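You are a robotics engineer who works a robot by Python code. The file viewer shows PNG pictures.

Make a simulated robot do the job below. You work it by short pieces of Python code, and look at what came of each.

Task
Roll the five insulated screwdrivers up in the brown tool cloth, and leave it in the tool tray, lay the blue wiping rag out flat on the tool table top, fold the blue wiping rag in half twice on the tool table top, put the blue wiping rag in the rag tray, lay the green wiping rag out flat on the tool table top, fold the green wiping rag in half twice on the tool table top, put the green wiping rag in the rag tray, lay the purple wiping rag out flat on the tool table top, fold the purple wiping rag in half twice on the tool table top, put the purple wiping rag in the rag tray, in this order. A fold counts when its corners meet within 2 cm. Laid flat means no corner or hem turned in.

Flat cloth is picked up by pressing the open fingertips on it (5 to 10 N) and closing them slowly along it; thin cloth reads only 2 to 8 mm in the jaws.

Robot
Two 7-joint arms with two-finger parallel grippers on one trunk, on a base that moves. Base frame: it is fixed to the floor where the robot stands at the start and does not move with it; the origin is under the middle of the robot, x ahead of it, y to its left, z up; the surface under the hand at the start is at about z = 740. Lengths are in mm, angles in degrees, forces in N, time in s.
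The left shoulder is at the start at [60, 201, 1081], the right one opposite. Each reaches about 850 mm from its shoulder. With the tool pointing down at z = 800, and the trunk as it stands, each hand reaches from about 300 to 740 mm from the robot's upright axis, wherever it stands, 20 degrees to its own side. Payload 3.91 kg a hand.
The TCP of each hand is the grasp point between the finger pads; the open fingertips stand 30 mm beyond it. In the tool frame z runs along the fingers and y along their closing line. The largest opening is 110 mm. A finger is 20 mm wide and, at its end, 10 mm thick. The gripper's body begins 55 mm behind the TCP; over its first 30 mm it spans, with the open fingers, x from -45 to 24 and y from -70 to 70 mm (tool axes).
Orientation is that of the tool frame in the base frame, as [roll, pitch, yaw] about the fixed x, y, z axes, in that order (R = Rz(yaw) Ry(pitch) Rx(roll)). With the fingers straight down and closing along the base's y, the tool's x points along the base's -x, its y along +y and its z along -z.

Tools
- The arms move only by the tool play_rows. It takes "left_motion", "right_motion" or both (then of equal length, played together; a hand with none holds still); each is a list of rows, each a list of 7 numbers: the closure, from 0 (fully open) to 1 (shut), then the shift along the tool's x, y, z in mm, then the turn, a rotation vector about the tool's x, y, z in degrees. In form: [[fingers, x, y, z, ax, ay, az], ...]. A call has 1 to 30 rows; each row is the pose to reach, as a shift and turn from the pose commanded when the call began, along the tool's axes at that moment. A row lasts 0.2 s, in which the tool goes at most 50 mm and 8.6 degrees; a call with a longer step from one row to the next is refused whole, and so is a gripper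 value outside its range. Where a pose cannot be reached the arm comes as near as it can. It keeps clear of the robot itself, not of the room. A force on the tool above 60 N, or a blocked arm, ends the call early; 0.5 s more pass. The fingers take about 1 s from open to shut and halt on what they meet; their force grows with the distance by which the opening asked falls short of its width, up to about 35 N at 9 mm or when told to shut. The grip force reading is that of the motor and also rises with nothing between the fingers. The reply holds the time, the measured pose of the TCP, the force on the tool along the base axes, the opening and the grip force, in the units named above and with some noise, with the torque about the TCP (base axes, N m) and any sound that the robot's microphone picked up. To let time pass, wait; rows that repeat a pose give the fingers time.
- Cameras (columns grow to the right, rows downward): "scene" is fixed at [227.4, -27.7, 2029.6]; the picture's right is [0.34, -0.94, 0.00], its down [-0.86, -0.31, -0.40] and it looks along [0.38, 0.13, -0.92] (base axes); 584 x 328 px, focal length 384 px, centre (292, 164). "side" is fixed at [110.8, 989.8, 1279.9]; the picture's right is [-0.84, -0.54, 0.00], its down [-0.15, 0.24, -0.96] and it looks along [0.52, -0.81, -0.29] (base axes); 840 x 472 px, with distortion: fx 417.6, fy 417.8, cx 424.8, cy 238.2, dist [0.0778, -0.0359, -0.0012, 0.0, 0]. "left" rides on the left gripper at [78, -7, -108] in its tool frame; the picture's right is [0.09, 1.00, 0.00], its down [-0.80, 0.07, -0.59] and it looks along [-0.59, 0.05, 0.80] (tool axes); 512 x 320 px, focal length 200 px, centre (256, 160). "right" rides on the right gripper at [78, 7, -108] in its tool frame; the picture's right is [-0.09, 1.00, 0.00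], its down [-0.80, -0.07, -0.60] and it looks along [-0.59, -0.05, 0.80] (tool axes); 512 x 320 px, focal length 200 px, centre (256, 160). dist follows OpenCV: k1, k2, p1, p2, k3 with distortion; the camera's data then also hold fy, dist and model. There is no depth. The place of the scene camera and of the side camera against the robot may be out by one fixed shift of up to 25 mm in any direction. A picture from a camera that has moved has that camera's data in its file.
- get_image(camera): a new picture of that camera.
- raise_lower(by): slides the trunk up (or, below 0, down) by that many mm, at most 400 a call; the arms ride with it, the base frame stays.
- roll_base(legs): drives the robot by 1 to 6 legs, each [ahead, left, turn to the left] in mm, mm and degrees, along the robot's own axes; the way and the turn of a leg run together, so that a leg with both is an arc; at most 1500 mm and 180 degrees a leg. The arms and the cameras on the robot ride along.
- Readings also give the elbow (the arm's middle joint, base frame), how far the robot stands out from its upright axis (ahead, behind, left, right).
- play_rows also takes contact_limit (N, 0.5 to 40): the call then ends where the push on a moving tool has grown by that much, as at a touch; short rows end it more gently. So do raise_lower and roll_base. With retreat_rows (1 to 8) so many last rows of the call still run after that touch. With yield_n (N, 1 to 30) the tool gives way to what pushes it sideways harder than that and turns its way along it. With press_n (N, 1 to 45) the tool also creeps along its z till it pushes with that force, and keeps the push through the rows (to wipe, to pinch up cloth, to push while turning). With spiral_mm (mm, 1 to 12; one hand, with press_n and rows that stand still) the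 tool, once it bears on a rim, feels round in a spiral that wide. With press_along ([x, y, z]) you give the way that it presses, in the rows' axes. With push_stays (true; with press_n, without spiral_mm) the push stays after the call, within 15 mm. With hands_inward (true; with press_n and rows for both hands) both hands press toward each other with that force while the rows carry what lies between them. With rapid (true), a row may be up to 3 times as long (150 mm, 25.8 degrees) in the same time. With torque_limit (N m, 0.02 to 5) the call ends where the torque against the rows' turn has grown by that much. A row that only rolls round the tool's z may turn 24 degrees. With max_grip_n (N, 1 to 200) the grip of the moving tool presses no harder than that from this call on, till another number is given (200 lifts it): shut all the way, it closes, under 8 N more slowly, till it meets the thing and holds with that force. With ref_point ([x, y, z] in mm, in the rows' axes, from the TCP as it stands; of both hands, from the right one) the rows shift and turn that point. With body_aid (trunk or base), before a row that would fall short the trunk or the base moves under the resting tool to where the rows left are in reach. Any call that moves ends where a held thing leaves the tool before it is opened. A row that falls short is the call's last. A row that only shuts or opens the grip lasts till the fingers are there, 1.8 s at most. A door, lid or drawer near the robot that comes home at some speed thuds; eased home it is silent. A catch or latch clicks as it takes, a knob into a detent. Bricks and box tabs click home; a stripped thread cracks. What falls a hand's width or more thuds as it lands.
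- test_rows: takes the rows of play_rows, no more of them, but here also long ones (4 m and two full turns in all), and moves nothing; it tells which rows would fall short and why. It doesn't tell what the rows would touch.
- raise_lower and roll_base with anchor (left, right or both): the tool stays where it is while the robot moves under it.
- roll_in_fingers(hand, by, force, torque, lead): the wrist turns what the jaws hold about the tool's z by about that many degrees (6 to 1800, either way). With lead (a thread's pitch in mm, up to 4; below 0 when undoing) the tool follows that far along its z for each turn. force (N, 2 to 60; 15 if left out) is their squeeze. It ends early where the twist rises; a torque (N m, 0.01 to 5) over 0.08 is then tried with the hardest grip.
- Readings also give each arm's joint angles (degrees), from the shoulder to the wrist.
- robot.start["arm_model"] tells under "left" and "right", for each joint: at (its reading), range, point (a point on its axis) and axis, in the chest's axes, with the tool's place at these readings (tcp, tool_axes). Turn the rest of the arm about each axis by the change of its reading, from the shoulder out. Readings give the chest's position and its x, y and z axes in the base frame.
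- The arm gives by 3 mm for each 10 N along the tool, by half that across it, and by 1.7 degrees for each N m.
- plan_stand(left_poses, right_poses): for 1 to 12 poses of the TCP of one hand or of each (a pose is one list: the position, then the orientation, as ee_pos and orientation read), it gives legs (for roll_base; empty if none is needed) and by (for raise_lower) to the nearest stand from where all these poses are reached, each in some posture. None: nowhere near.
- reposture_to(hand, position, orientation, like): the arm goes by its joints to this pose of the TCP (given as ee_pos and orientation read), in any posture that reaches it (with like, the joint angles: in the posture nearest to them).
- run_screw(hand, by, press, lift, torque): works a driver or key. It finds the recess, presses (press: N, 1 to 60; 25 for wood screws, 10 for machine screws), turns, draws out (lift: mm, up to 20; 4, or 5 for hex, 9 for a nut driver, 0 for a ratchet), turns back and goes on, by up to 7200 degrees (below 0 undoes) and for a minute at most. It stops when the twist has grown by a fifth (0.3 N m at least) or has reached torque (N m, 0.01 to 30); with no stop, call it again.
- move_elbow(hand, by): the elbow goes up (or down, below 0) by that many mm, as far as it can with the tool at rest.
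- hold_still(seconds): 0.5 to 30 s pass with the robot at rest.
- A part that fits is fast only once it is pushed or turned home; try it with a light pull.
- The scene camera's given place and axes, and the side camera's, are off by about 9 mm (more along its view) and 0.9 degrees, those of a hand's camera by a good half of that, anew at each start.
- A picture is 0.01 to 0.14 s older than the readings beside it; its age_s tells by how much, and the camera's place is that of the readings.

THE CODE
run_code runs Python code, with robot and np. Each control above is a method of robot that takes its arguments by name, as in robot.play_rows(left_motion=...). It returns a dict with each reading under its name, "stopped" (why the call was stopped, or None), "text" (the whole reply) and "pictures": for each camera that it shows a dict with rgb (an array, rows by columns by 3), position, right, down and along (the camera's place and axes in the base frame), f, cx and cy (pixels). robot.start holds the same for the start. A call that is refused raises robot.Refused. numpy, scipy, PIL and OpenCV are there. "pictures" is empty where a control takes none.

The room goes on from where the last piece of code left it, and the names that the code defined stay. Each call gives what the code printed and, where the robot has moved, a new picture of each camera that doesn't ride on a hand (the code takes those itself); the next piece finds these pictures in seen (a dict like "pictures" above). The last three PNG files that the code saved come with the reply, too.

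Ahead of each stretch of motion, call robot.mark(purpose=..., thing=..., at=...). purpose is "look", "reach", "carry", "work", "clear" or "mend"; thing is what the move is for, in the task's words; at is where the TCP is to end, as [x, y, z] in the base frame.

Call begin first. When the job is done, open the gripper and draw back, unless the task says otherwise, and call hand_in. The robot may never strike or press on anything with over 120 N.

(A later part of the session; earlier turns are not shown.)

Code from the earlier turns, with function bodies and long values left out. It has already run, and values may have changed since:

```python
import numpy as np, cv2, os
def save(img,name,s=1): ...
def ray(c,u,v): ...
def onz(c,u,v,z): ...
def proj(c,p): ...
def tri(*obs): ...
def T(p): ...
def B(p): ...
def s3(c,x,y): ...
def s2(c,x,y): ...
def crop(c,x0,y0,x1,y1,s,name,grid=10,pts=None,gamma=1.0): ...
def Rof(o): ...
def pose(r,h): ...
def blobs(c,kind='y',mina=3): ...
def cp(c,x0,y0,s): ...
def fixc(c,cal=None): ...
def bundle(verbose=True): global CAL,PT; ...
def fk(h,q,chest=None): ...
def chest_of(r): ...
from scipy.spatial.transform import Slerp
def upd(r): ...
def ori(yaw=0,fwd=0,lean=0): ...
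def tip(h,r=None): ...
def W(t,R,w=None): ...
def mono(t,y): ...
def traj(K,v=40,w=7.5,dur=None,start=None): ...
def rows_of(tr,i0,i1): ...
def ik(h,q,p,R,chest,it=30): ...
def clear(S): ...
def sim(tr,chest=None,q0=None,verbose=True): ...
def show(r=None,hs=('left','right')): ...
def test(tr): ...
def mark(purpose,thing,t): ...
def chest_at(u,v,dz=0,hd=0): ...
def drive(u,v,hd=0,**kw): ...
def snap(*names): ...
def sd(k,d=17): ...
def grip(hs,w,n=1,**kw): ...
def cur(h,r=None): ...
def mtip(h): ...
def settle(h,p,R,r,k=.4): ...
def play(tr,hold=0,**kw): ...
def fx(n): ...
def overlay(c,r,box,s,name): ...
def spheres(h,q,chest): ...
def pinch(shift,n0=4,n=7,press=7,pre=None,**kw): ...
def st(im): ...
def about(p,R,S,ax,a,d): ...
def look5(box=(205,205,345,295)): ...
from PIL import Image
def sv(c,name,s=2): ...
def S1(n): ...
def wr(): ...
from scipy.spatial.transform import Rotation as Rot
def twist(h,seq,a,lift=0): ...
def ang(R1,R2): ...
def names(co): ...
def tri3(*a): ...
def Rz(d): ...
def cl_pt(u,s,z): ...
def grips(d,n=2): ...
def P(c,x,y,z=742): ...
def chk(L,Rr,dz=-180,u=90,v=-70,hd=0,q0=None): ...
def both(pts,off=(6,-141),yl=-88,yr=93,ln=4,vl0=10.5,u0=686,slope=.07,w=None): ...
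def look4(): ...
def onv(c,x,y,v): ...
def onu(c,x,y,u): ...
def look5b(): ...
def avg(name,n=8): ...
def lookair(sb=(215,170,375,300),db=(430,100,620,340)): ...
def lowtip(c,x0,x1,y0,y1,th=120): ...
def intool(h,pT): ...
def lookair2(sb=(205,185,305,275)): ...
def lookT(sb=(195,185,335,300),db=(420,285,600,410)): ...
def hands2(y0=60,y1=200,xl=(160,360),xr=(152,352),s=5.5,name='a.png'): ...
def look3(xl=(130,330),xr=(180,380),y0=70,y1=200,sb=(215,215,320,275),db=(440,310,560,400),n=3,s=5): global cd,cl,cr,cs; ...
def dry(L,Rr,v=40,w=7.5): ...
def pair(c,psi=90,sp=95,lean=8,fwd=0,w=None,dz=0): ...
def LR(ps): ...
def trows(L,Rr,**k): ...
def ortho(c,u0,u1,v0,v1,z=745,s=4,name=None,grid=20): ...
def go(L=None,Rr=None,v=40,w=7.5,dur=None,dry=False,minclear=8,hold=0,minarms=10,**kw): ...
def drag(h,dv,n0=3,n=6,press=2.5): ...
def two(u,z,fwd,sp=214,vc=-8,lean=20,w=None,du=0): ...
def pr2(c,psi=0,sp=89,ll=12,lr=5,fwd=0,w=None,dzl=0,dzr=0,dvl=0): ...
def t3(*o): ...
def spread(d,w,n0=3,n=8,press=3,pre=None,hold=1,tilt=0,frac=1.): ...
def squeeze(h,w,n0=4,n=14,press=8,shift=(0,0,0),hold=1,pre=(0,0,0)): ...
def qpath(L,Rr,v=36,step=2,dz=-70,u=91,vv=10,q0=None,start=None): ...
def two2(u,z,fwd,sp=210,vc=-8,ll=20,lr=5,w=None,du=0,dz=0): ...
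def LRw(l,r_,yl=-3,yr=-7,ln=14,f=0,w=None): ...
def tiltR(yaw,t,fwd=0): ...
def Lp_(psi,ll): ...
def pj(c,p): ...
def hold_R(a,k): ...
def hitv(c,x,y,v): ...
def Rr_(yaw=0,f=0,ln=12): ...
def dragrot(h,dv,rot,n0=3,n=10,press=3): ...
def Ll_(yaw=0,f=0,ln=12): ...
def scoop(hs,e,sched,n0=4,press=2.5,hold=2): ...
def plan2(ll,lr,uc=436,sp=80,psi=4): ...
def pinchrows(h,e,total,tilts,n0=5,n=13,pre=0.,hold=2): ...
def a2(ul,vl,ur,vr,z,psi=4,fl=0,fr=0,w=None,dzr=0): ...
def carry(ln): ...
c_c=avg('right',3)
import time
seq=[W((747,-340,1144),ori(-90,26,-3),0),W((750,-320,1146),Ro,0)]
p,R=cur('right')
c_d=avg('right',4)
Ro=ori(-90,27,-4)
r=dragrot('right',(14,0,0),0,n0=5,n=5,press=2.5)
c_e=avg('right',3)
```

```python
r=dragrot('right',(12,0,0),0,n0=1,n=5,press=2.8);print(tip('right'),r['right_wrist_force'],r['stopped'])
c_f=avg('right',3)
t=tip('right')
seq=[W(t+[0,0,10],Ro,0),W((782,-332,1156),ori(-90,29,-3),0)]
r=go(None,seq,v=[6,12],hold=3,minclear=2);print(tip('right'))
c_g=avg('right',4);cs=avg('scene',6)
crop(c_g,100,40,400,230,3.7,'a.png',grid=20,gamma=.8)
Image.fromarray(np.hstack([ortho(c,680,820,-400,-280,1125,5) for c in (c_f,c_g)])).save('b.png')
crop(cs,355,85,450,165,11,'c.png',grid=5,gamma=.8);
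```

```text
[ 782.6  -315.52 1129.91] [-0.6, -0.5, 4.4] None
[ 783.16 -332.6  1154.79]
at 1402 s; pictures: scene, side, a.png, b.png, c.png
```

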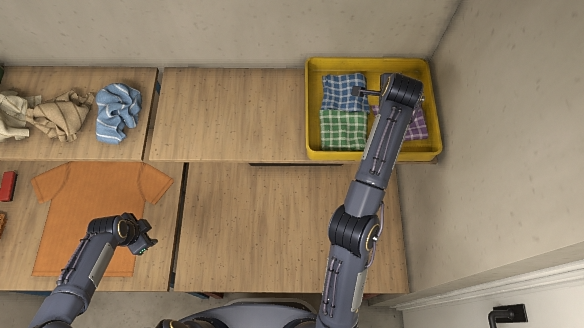

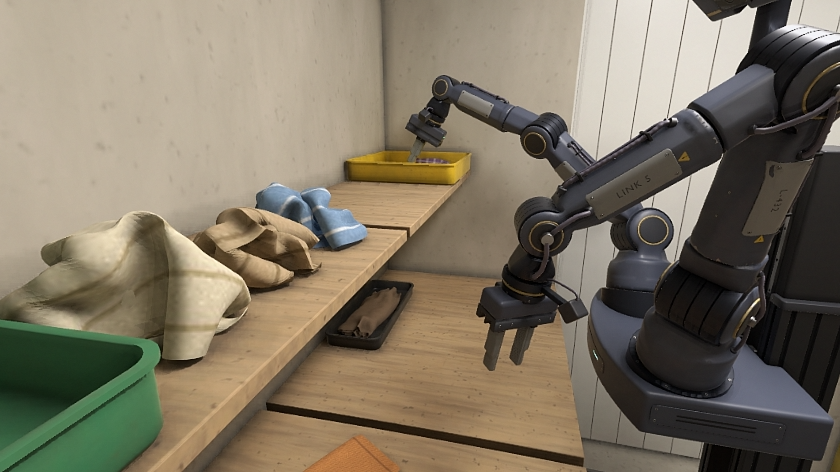

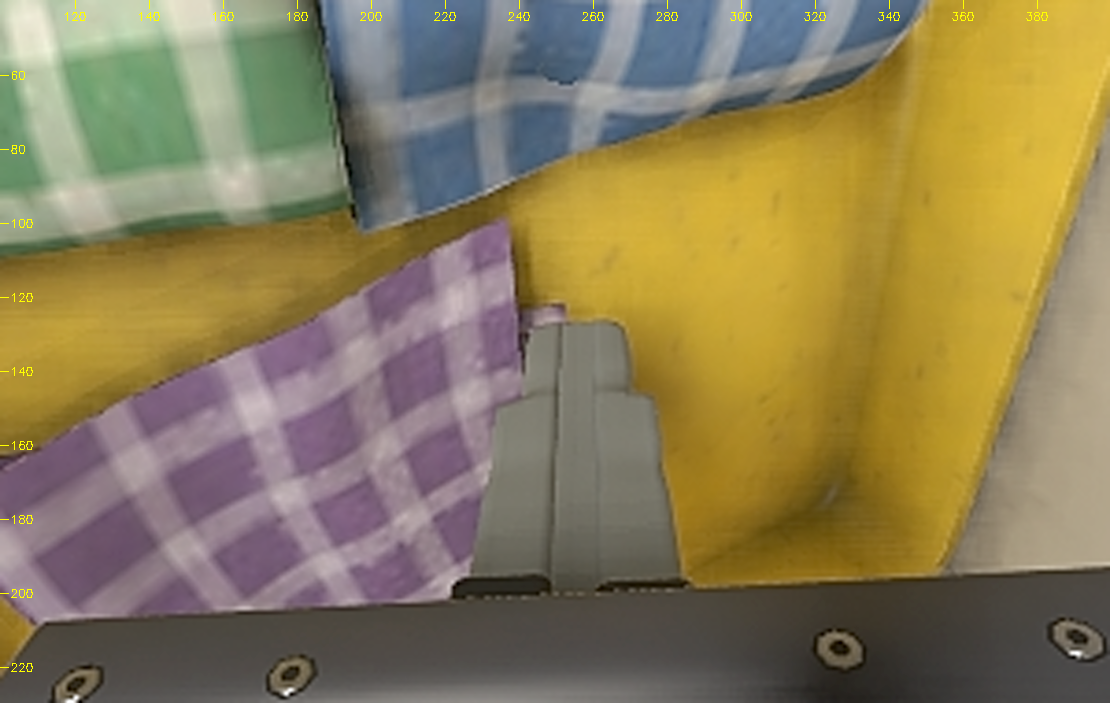

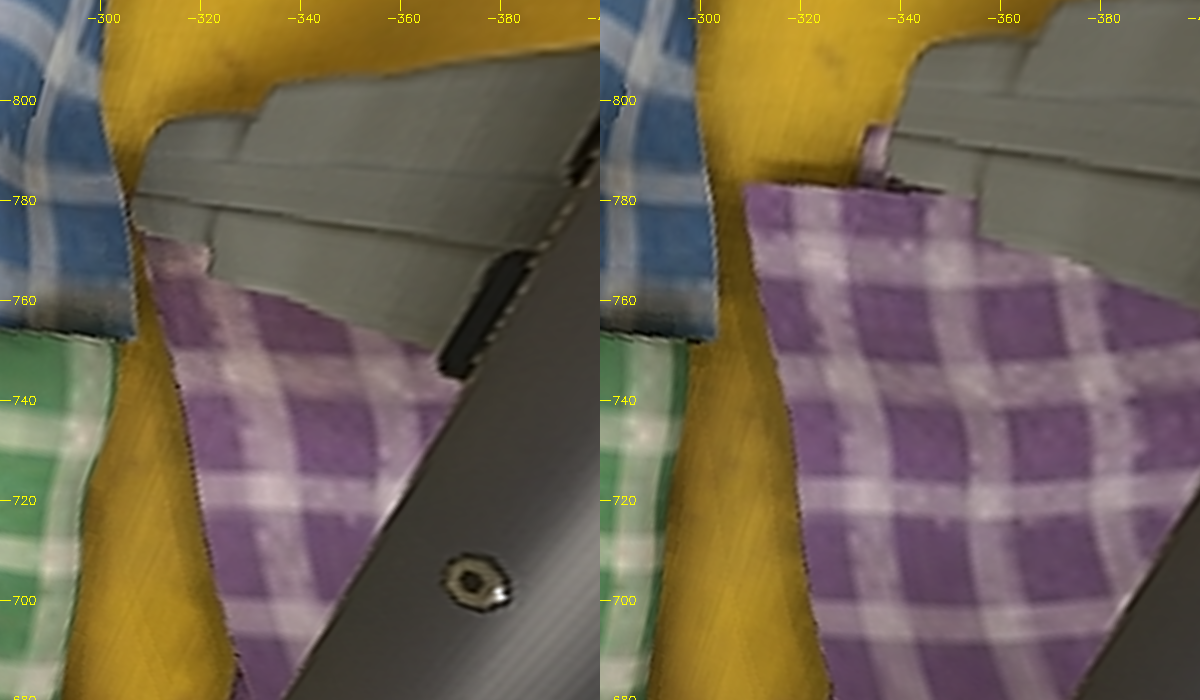

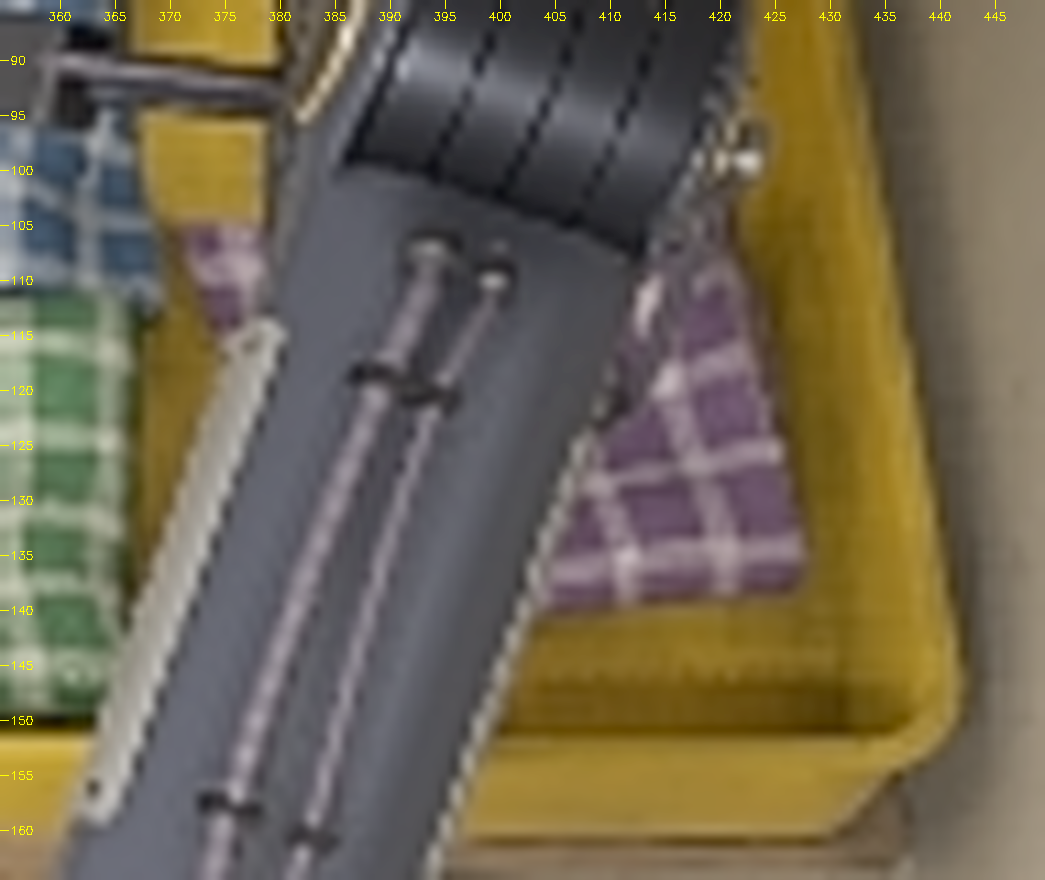

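```python
Rw=ori(-90,27,-9)
seq=[W((772,-350,1166),ori(-90,28,-5),0),W((756,-380,1170),Rw,0)]
dry(None,seq+[W((775,-405,1145),ori(-90,27,-12),0),W((778,-435,1134),ori(-90,27,-14),0)],15)
mark('mend','purple wiping rag',W((778,-432,1134),ori(-90,27,-14))[0])
r=go(None,seq,v=15,hold=2,minclear=3);print(tip('right'))
c_h=avg('right',4);cs=avg('scene',6);cd=avg('side',8)
crop(c_h,140,0,400,210,4.2,'a.png',grid=20,gamma=.8)
crop(cd,400,135,465,175,15,'b.png',grid=5,gamma=.8)
crop(cs,355,85,450,165,11,'c.png',grid=5,gamma=.8);
```

```text
sim right rows 10 clear (5, 'body-ytray', 10) ikerr 0.3 q [ -1.  51. -62.  15.  30.  84.  68.] elbow [ 414. -259. 1212.]
 arms (271, 'upper/upper', 10)
[ 755.65 -379.99 1169.95]
at 1404 s; pictures: scene, side, a.png, b.png, c.png
```

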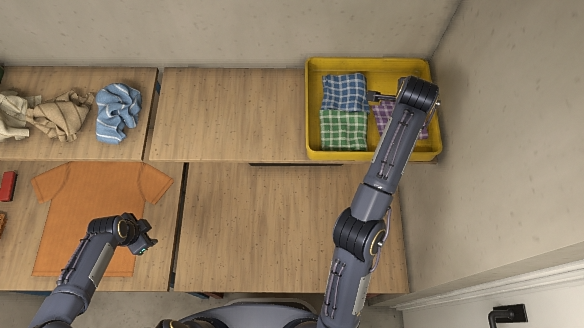

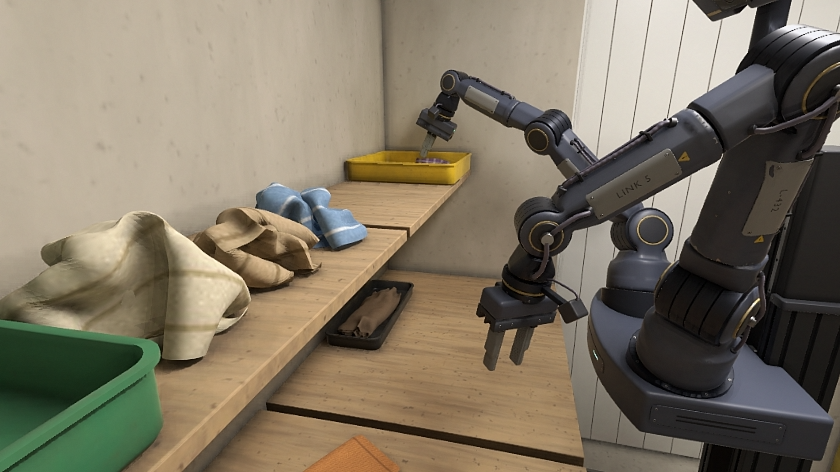

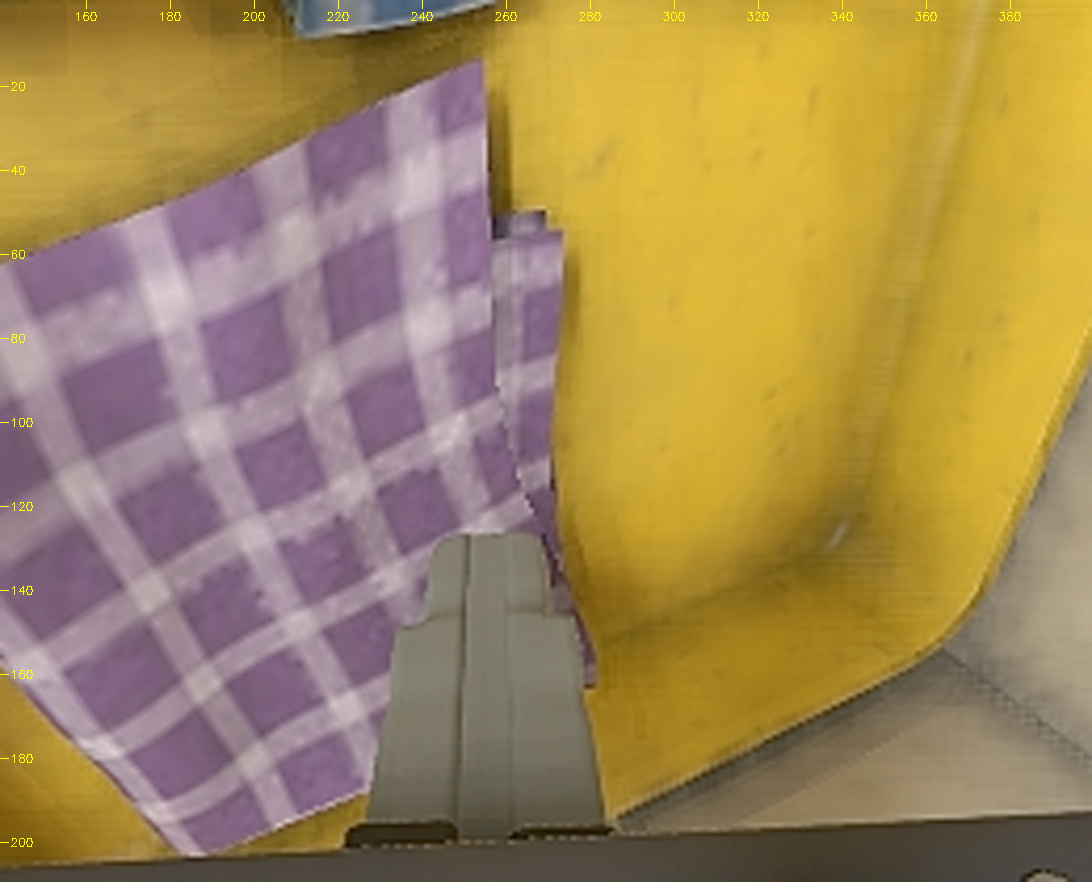

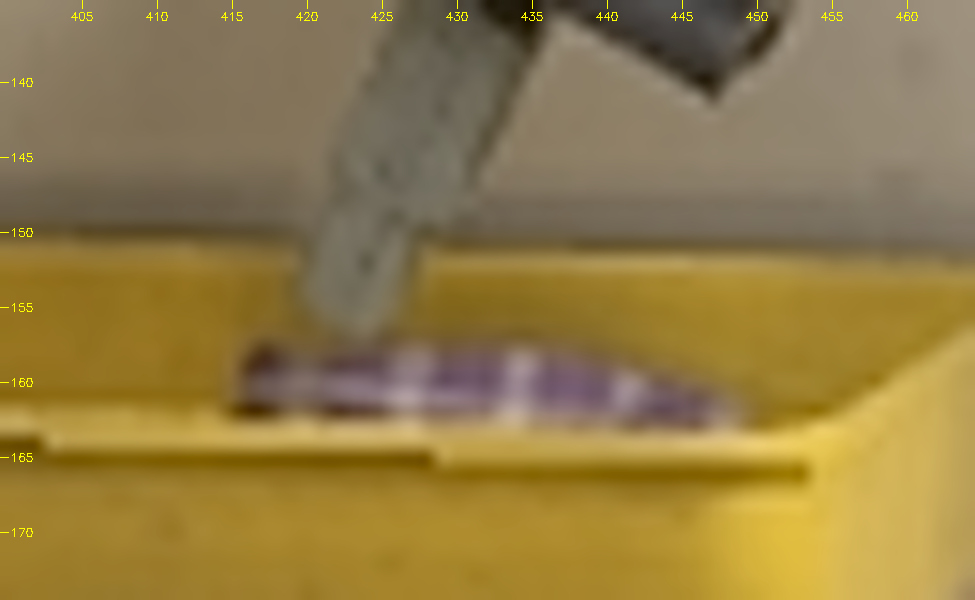

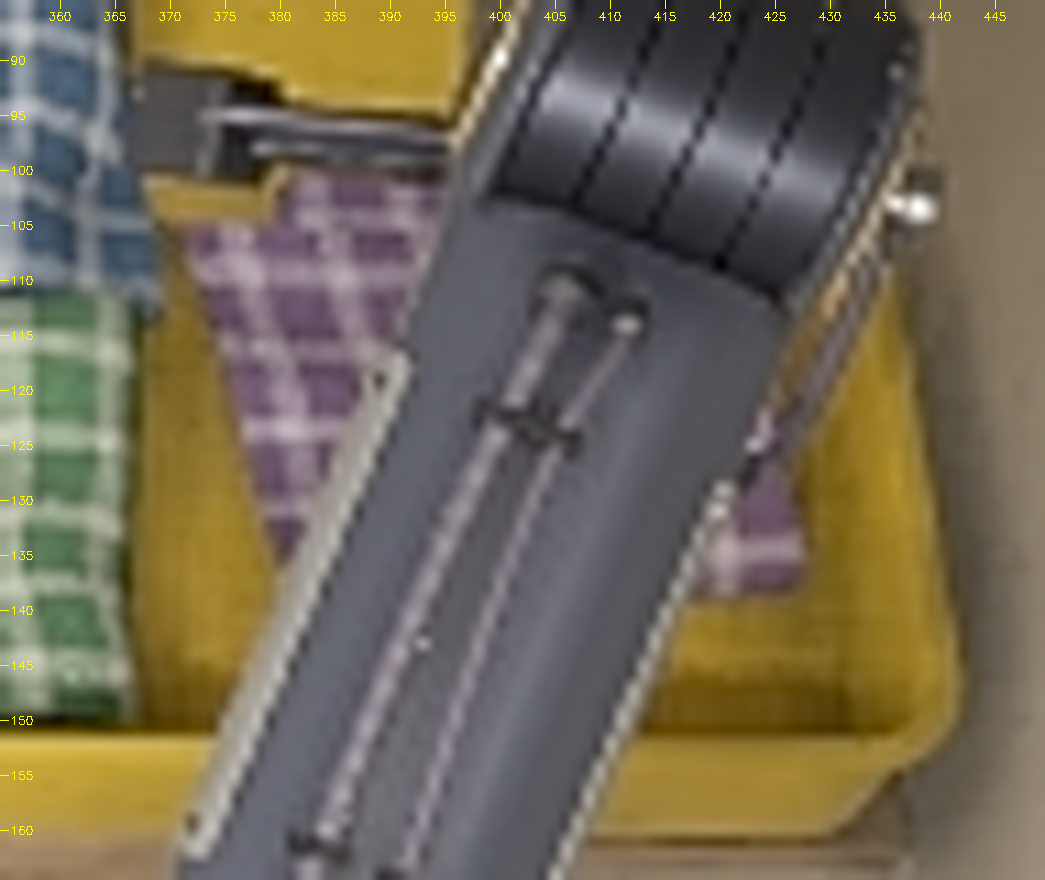

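```python
print('top',t3((c_h,254.5,13.5),(c_g,236.5,99)))
print('c3',t3((c_h,269.5,49.5),(c_g,252.3,121.5)),'c2',P(c_h,273.5,54,1127))
print('peak',t3((c_h,281,163),(cd,416.5,157.5)))
print('ridge',t3((c_h,209,193),(cd,441.5,159.5)),t3((c_h,227,187),(cd,434.5,158)))
print('crossings')
for a,b in [((239,42),(223,122)),((242,74),(226,146)),((208,57),(195,132)),((215,93),(202,160)),((223,117),(210,181)),((180,69),(168,144)),((187,102),(177,173))]:
    print(t3((c_h,*a),(c_g,*b)))
for z in (1130,1140,1150):print(z,P(c_h,247,103,z),P(c_h,255,124,z),P(c_h,233,137,z))
ortho(c_h,640,830,-470,-290,1128,5,'a.png');
```

```text
top (array([ 782.5, -308.4, 1126.2]), [0.3, 0.3])
c3 (array([ 796.5, -335.3, 1121.4]), [0.3, 0.3]) c2 [ 796.6 -337.4 1127. ]
peak (array([ 786.5, -437.8, 1153.3]), [1.4, 1.4])
ridge (array([ 704.9, -443.1, 1147.6]), [2.5, 2.5]) (array([ 725. , -438.4, 1152.9]), [0.3, 0.3])
crossings
(array([ 767.1, -322.7, 1128.8]), [0.1, 0.1])
(array([ 764.7, -343.9, 1131.8]), [0.2, 0.2])
(array([ 745.8, -331.8, 1113.4]), [0.2, 0.2])
(array([ 743.5, -359. , 1117.7]), [0.2, 0.2])
(array([ 743. , -376.7, 1129. ]), [0.1, 0.1])
(array([ 722.4, -335.2, 1112.7]), [0.6, 0.6])
(array([ 719. , -355.8, 1126. ]), [0.5, 0.5])
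1130 [ 766.9 -370.5 1130. ] [ 772.6 -395.1 1130. ] [ 748.1 -400.5 1130. ]
1140 [ 762.8 -364.6 1140. ] [ 768.1 -387.5 1140. ] [ 745.2 -392.6 1140. ]
1150 [ 758.7 -358.6 1150. ] [ 763.6 -379.9 1150. ] [ 742.4 -384.7 1150. ]
at 1404 s; pictures: a.png
```

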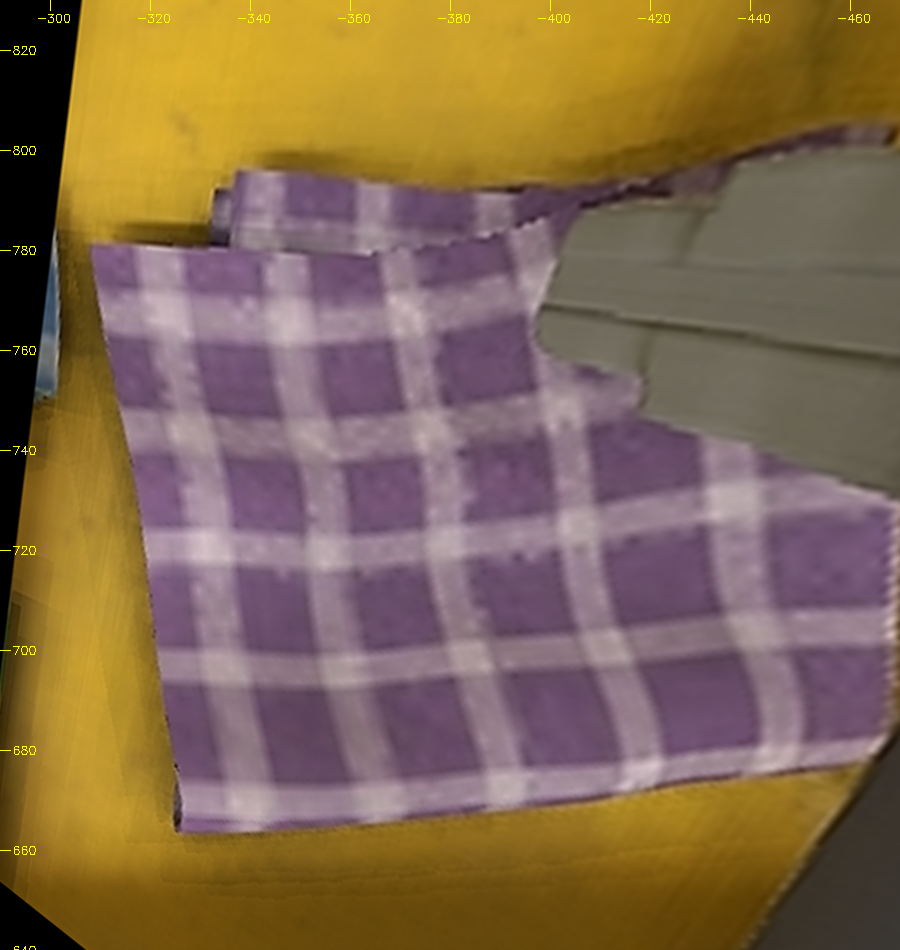

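```python
R1=ori(-90,27,-11);R2=ori(-90,27,-13)
seq=[W((762,-384,1150),ori(-90,27,-9),0),W((765,-395,1138),R1,0),W((772,-418,1137.5),R2,0),W((777,-434,1137.5),R2,0)]
dry(None,seq,6)
r=go(None,seq,v=[12,8,5,5],hold=2,minclear=3,contact_limit=6);print(tip('right'),r['stopped'],r['right_wrist_force'])
c_i=avg('right',4);cs=avg('scene',8);cd=avg('side',8)
crop(c_i,140,0,400,210,4.2,'a.png',grid=20,gamma=.8)
crop(cd,400,135,465,175,15,'b.png',grid=5,gamma=.8)
crop(cs,355,85,450,165,11,'c.png',grid=5,gamma=.8);
```

```text
sim right rows 14 clear (9, 'body-ytray', 8) ikerr 0.2 q [  1.  51. -60.  13.  30.  85.  69.] elbow [ 415. -266. 1209.]
 arms (271, 'upper/upper', 14)
[ 776.9  -434.15 1137.47] None [-0.1, 0.2, -0.4]
at 1407 s; pictures: scene, side, a.png, b.png, c.png
```

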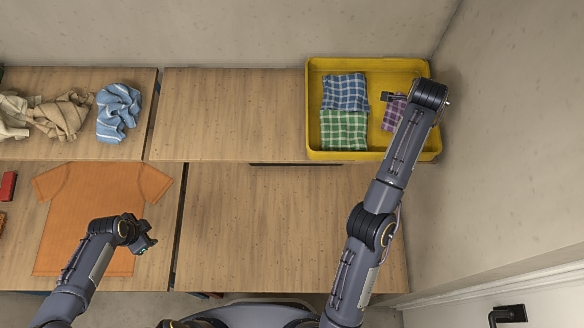

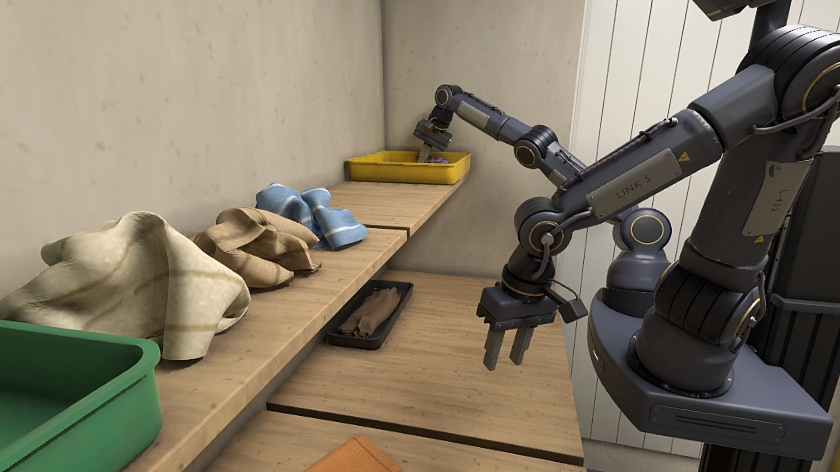

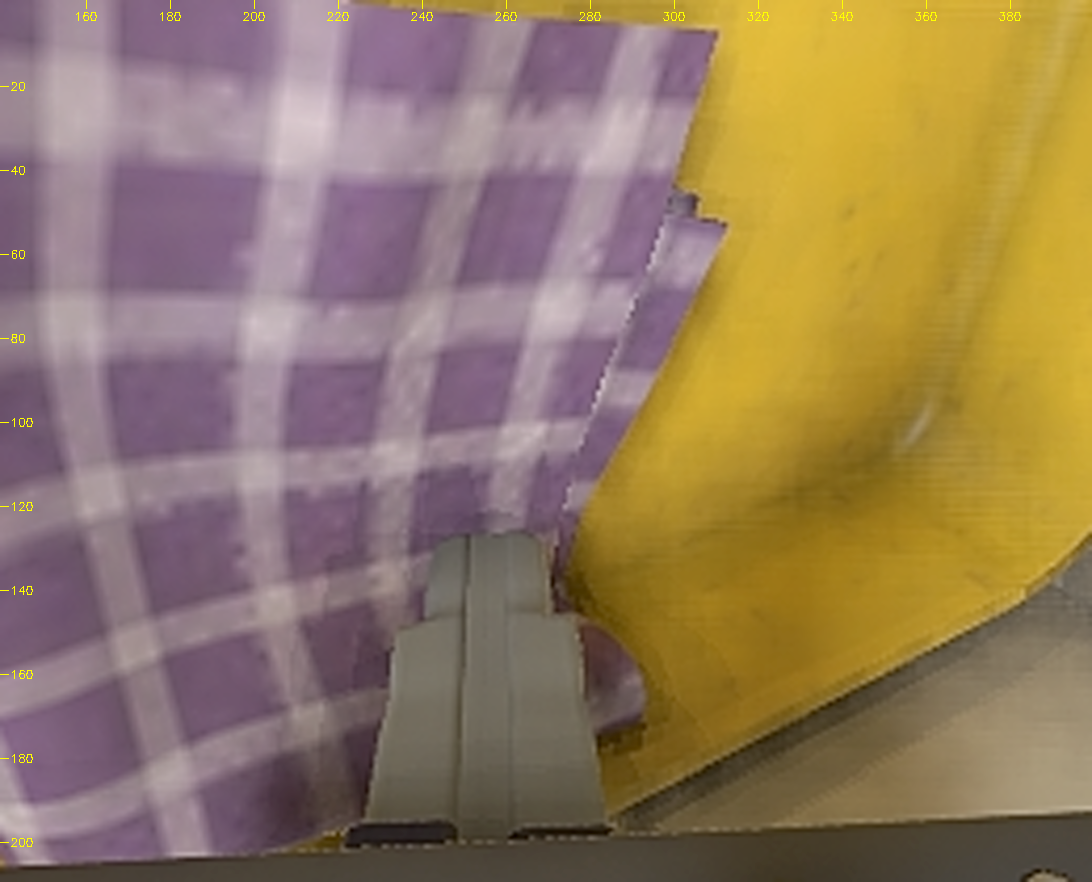

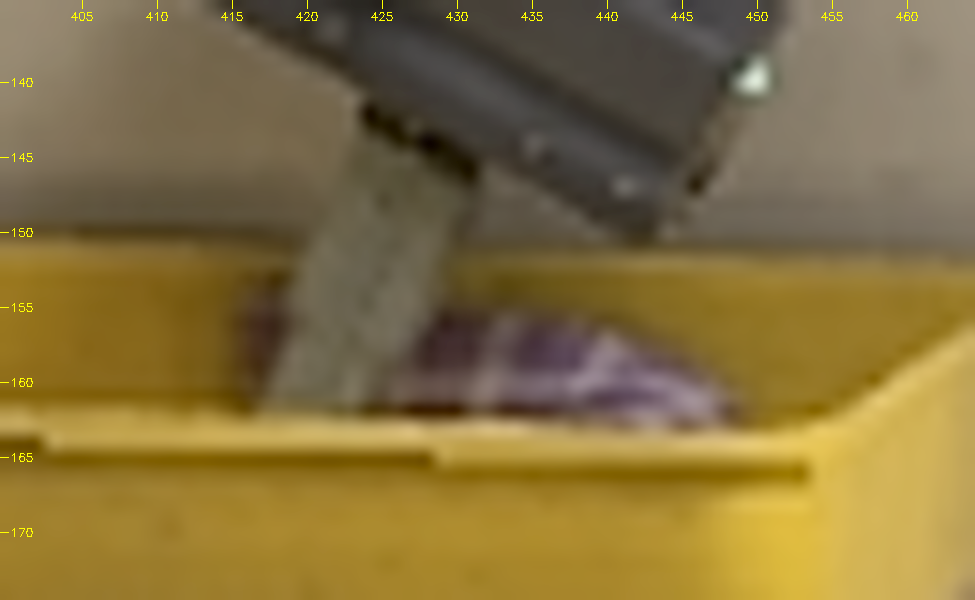

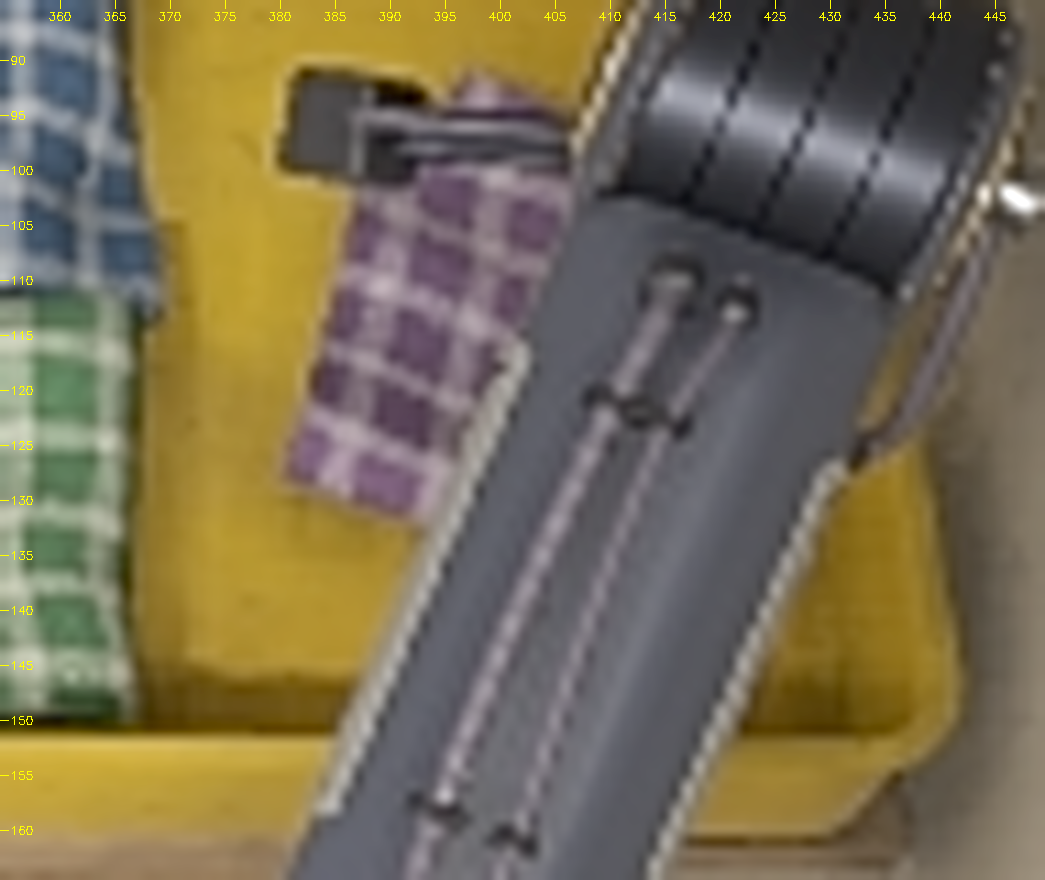

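```python
for n,xy,z in(('top',(310,7),1127),('c2',(312.5,53),1127),('c3',(305,46),1123)): print(n,P(c_i,*xy,z))
print('near',P(cs,380,128.5,1130))
ortho(c_i,660,850,-480,-310,1128,5,'a.png');
for u,v_,w in((795,-385,70),(800,-375,85)):
    for f in(27,33):
        chk(None,[W((u,v_,1131),ori(0,f,-3),w)],dz=-70,u=91,v=10)
```

```text
top [ 824.5 -360.6 1127. ]
c2 [ 830.8 -387.7 1127. ]
c3 [ 826.9 -383.4 1123. ]
near [ 699.5 -325.6 1130. ]
 r [ 795. -385. 1131.] e49 (-8, 'body-ytray') [  8  57 -48   2  31  95 -15]
 r [ 795. -385. 1131.] e0 (11, 'cam-ytray') [ -5  46 -47  27  25  75 -22]
 r [ 800. -375. 1131.] e59 (-16, 'body-ytray') [  8  58 -48   2  31  96 -13]
 r [ 800. -375. 1131.] e0 (11, 'cam-ytray') [ -5  47 -47  26  25  75 -21]
at 1407 s; pictures: a.png
```

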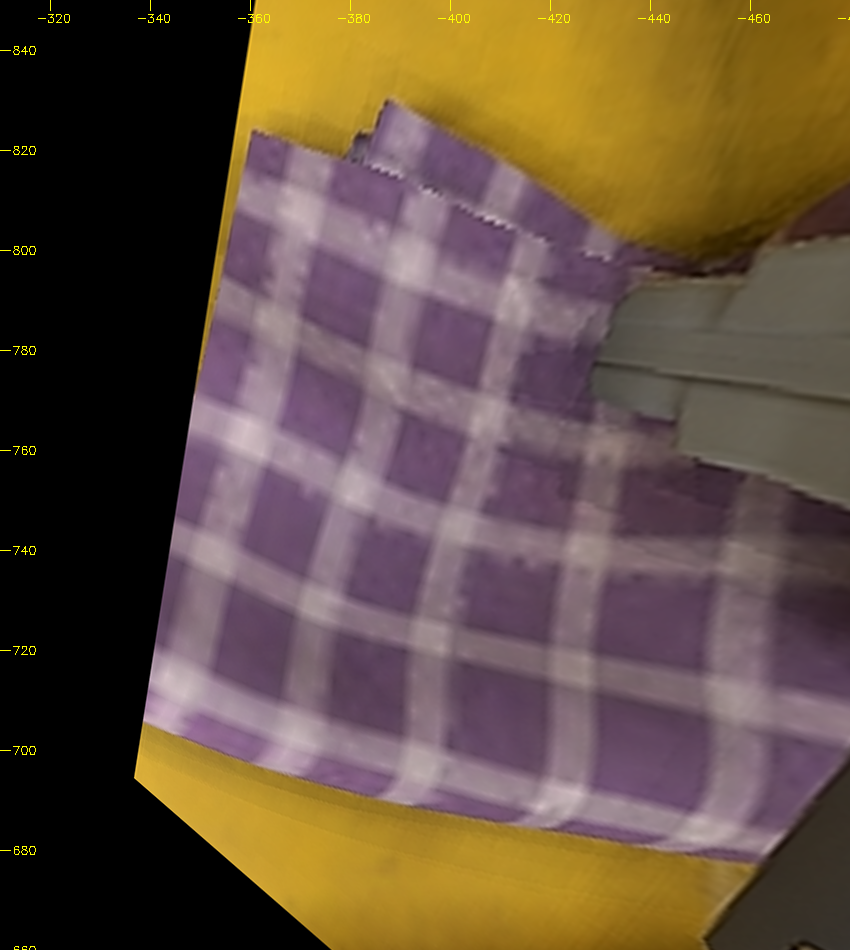

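```python
p,R=cur('right');t=tip('right')
Rend=Rz(18)@R
dry(None,[W(t+[-14,34,-4],Rend,0)],5)
mark('mend','purple wiping rag',W(t+[-14,34,-4],Rend)[0])
r=dragrot('right',(-14,34,0),18,n0=3,n=9,press=3);print(tip('right'),r['right_wrist_force'],r['stopped'])
c_j=avg('right',4);cs=avg('scene',8);cd=avg('side',8)
ortho(c_j,640,830,-470,-290,1128,5,'a.png')
crop(cd,400,135,465,175,15,'b.png',grid=5,gamma=.8)
crop(cs,355,85,450,165,11,'c.png',grid=5,gamma=.8);
```

```text
sim right rows 8 clear (5, 'body-ytray', 7) ikerr 0.2 q [ -8.  44. -57.  32.  29.  78.  48.] elbow [ 382. -243. 1253.]
 arms (271, 'upper/upper', 8)
[ 763.04 -400.52 1133.46] [0.6, -0.3, 3.3] None
at 1410 s; pictures: scene, side, a.png, b.png, c.png
```

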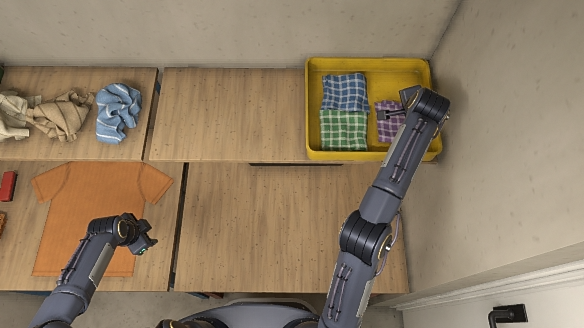

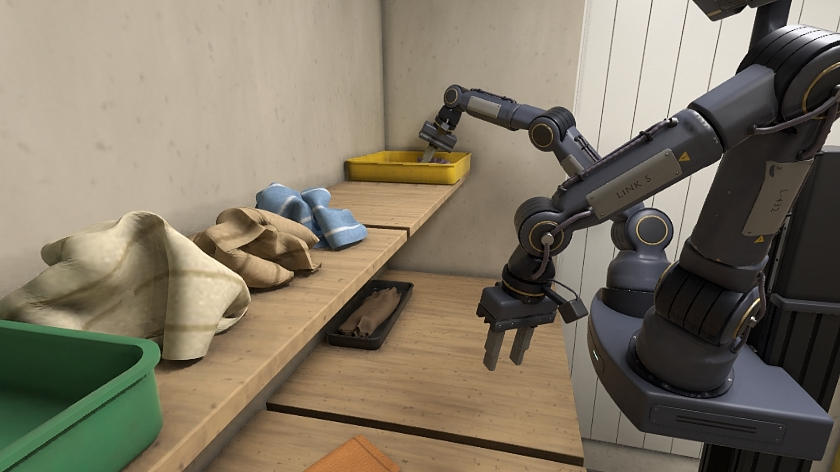

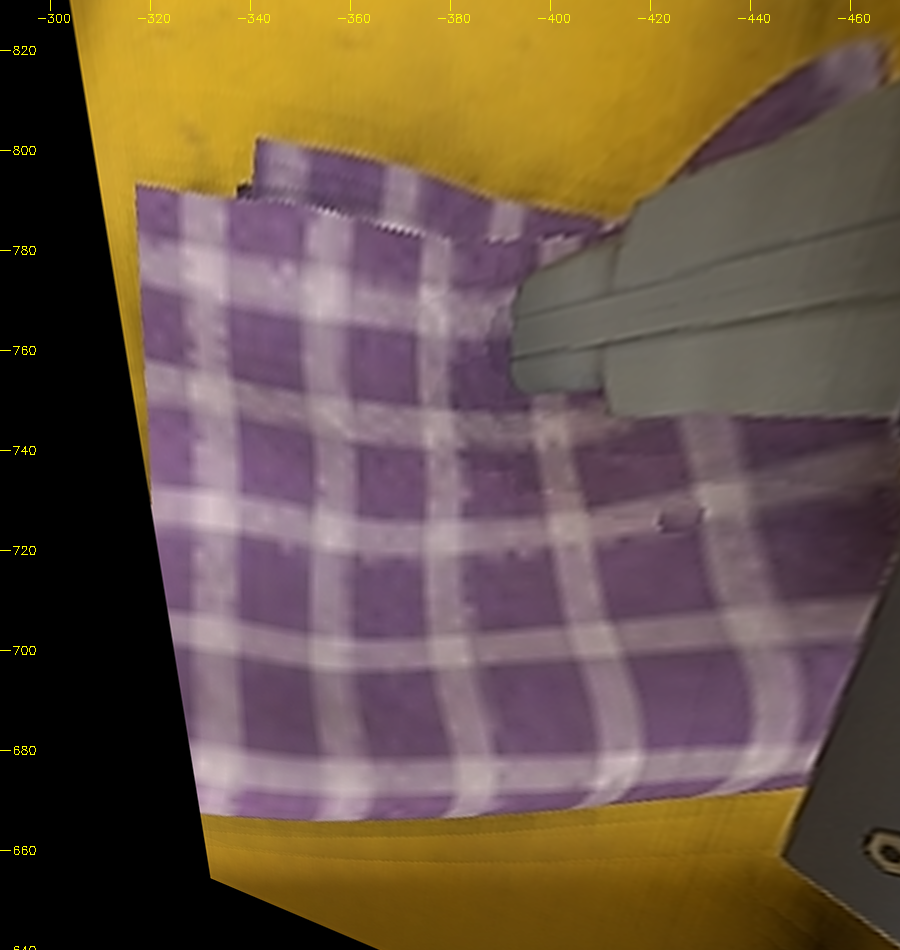

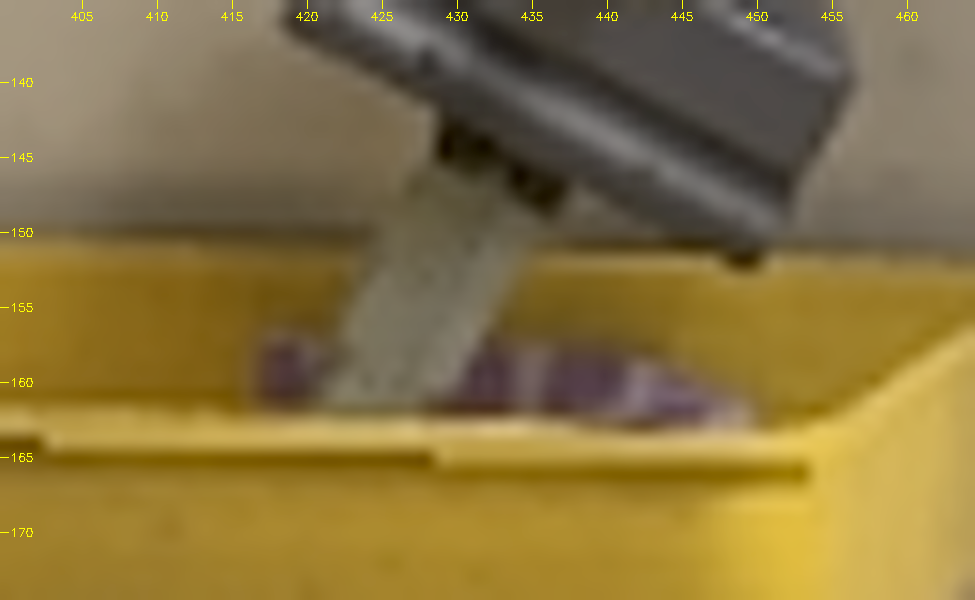

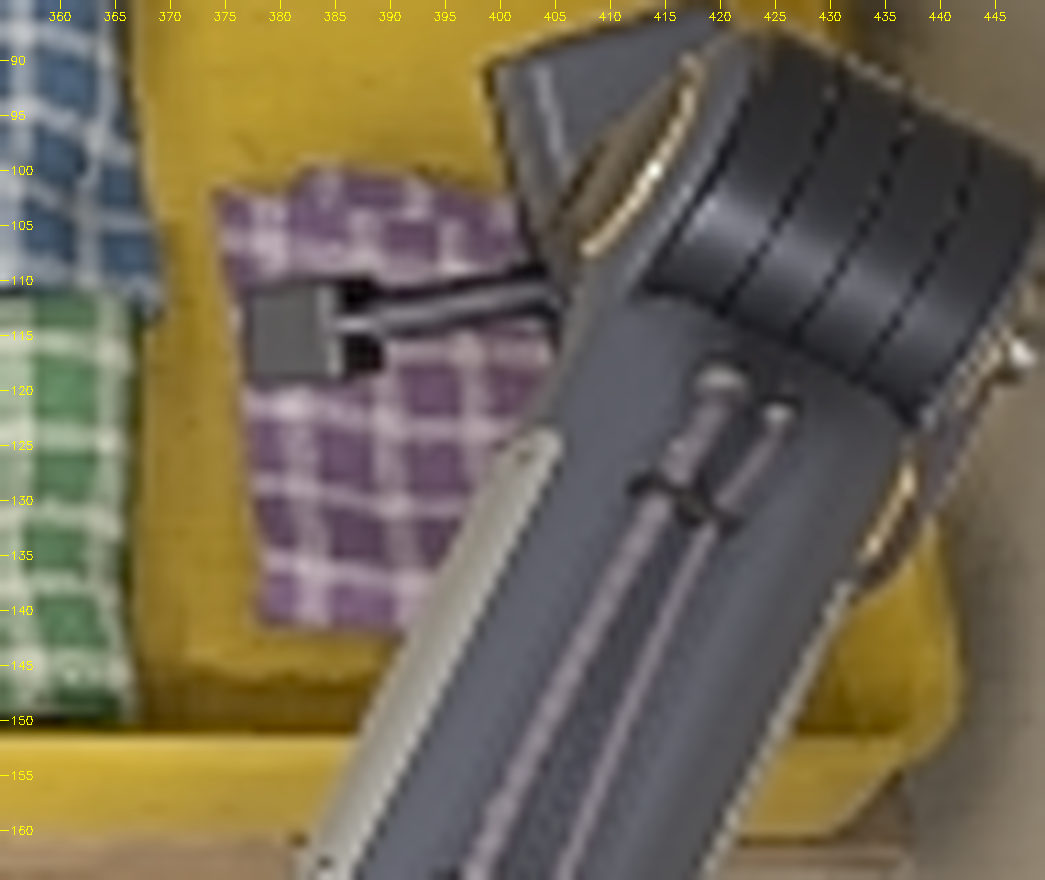

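```python
def poseAB(A,Bp,fwd):
    A=np.array(A,float);Bp=np.array(Bp,float);d=A-Bp;L=np.linalg.norm(d);y=d/L
    f=np.cross(y,[0,0,1.]);f/=np.linalg.norm(f);dn=-np.cross(f,y)
    z=np.cos(np.radians(fwd))*dn+np.sin(np.radians(fwd))*f;x=np.cross(y,z)
    R=np.stack([x,y,z],1);return W((A+Bp)/2-10*x,R,L-10)
Aa=np.array([795.5,-352,1125.5]);Bb=np.array([773,-417,1131.5]);fw=31
up_=np.array([0,0,1.])
p,R=cur('right');t=tip('right')
end=poseAB(Aa+22*up_,Bb+22*up_,fw)
Rm=Slerp([0,1],Rot.from_matrix([R,end[1]]))([.15,.6]).as_matrix()
seq=[W(t+[0,2,16],Rm[0],0),W((778,-390,1166),Rm[1],30),end]
dry(None,seq+[poseAB(Aa,Bb,fw),poseAB(Aa+[-5,30,0],Bb+[2,0,-1],fw)],14)
mark('mend','purple wiping rag',poseAB(Aa,Bb,fw)[0])
r=go(None,seq,v=14,hold=2,minclear=3);print(tip('right'),r['right_width'])
c_k=avg('right',4);cs=avg('scene',6);cd=avg('side',8)
crop(c_k,120,40,400,210,4,'a.png',grid=20,gamma=.8)
ortho(c_k,680,840,-470,-290,1127,5,'b.png')
crop(cd,400,135,465,175,15,'c.png',grid=5,gamma=.8);
```

```text
sim right rows 13 clear (5, 'body-ytray', 0) ikerr 29.9 q [ -9.  47. -53.  27.  24.  77. -13.] elbow [ 397. -232. 1239.]
 arms (271, 'upper/upper', 13)
 sim right rows 10 clear (5, 'body-ytray', 0) ikerr 23.8 q [  1.  55. -55.   2.  24.  90.   1.] elbow [ 426. -260. 1194.]
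 arms (271, 'upper/upper', 10)
Traceback (most recent call last):
  File "code545", line 14, in <module>
    r=go(None,seq,v=14,hold=2,minclear=3);print(tip('right'),r['right_width'])
  File "code248", line 8, in go
    sim(tr);raise RuntimeError('clearance/reach')
            ^^^^^^^^^^^^^^^^^^^^^^^^^^^^^^^^^^^^^
RuntimeError: clearance/reach
at 1410 s; pictures: none, as the robot has not moved
```

```python
for fw in (35,37,39):
    end=poseAB(Aa+18*up_,Bb+18*up_,fw)
    Rm=Slerp([0,1],Rot.from_matrix([R,end[1]]))([.2,.65]).as_matrix()
    seq=[W(t+[0,2,16],Rm[0],0),W((774,-390,1160),Rm[1],30),end]
    print(fw);dry(None,seq,14);dry(None,seq+[poseAB(Aa,Bb,fw),poseAB(Aa+[-5,30,0],Bb+[2,0,-1],fw)],14)
    chk(None,[end,poseAB(Aa,Bb,fw),poseAB(Aa+[-5,30,0],Bb+[2,0,-1],fw)],dz=-70,u=91,v=10)
```

```text
35
 sim right rows 10 clear (5, 'body-ytray', 0) ikerr 0.3 q [-11.  47. -55.  27.  17.  73.  -3.] elbow [ 393. -223. 1245.]
 arms (271, 'upper/upper', 10)
 sim right rows 13 clear (5, 'body-ytray', 0) ikerr 0.3 q [-13.  43. -50.  37.  19.  67. -14.] elbow [ 376. -226. 1261.]
 arms (271, 'upper/upper', 13)
 r [ 792. -387. 1152.] e0 (27, 'cam-ytray') [-11  47 -54  27  16  74  -3]
 r [ 792. -387. 1134.] e0 (8, 'cam-ytray') [-14  46 -55  33  16  69  -3]
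 r [ 791. -371. 1134.] e0 (8, 'cam-ytray') [-13  43 -50  37  19  67 -14]
37
 sim right rows 10 clear (5, 'body-ytray', 0) ikerr 0.3 q [-14.  45. -55.  33.  15.  69.  -3.] elbow [ 383. -217. 1255.]
 arms (271, 'upper/upper', 10)
 sim right rows 13 clear (3, 'cam-ytray', 12) ikerr 0.3 q [-14.  41. -50.  41.  18.  63. -14.] elbow [ 367. -224. 1269.]
 arms (271, 'upper/upper', 13)
 r [ 792. -387. 1152.] e0 (22, 'cam-ytray') [-14  45 -55  33  15  69  -3]
 r [ 792. -387. 1134.] e0 (3, 'cam-ytray') [-16  45 -55  38  15  64  -4]
 r [ 791. -370. 1134.] e0 (3, 'cam-ytray') [-15  41 -50  41  18  63 -14]
39
 sim right rows 10 clear (5, 'body-ytray', 0) ikerr 0.3 q [-16.  43. -55.  38.  14.  64.  -4.] elbow [ 374. -213. 1264.]
 arms (271, 'upper/upper', 10)
 sim right rows 13 clear (-2, 'cam-ytray', 12) ikerr 0.3 q [-16.  40. -50.  45.  17.  59. -15.] elbow [ 358. -223. 1276.]
 arms (271, 'upper/upper', 13)
 r [ 792. -387. 1153.] e0 (17, 'cam-ytray') [-17  44 -55  38  14  64  -3]
 r [ 792. -387. 1135.] e0 (-2, 'cam-ytray') [-18  43 -55  42  14  60  -4]
 r [ 790. -370. 1134.] e0 (-2, 'cam-ytray') [-16  40 -50  45  17  59 -15]
at 1410 s; pictures: none, as the robot has not moved
```

```python
fw=35
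end=poseAB(Aa+16*up_,Bb+18*up_,fw)
Rm=Slerp([0,1],Rot.from_matrix([R,end[1]]))([.2,.65]).as_matrix()
seq=[W(t+[0,2,16],Rm[0],0),W((774,-390,1160),Rm[1],30),end]
r=go(None,seq,v=14,hold=2,minclear=3);print(tip('right'),r['right_width'],r['stopped'])
c_k=avg('right',4);cs=avg('scene',6);cd=avg('side',8)
crop(c_k,120,40,400,210,4,'a.png',grid=20,gamma=.8)
ortho(c_k,680,840,-470,-290,1127,5,'b.png')
crop(cd,400,135,465,175,15,'c.png',grid=5,gamma=.8);
```

```text
[ 792.03 -386.63 1151.45] 59.8 None
at 1413 s; pictures: scene, side, a.png, b.png, c.png
```

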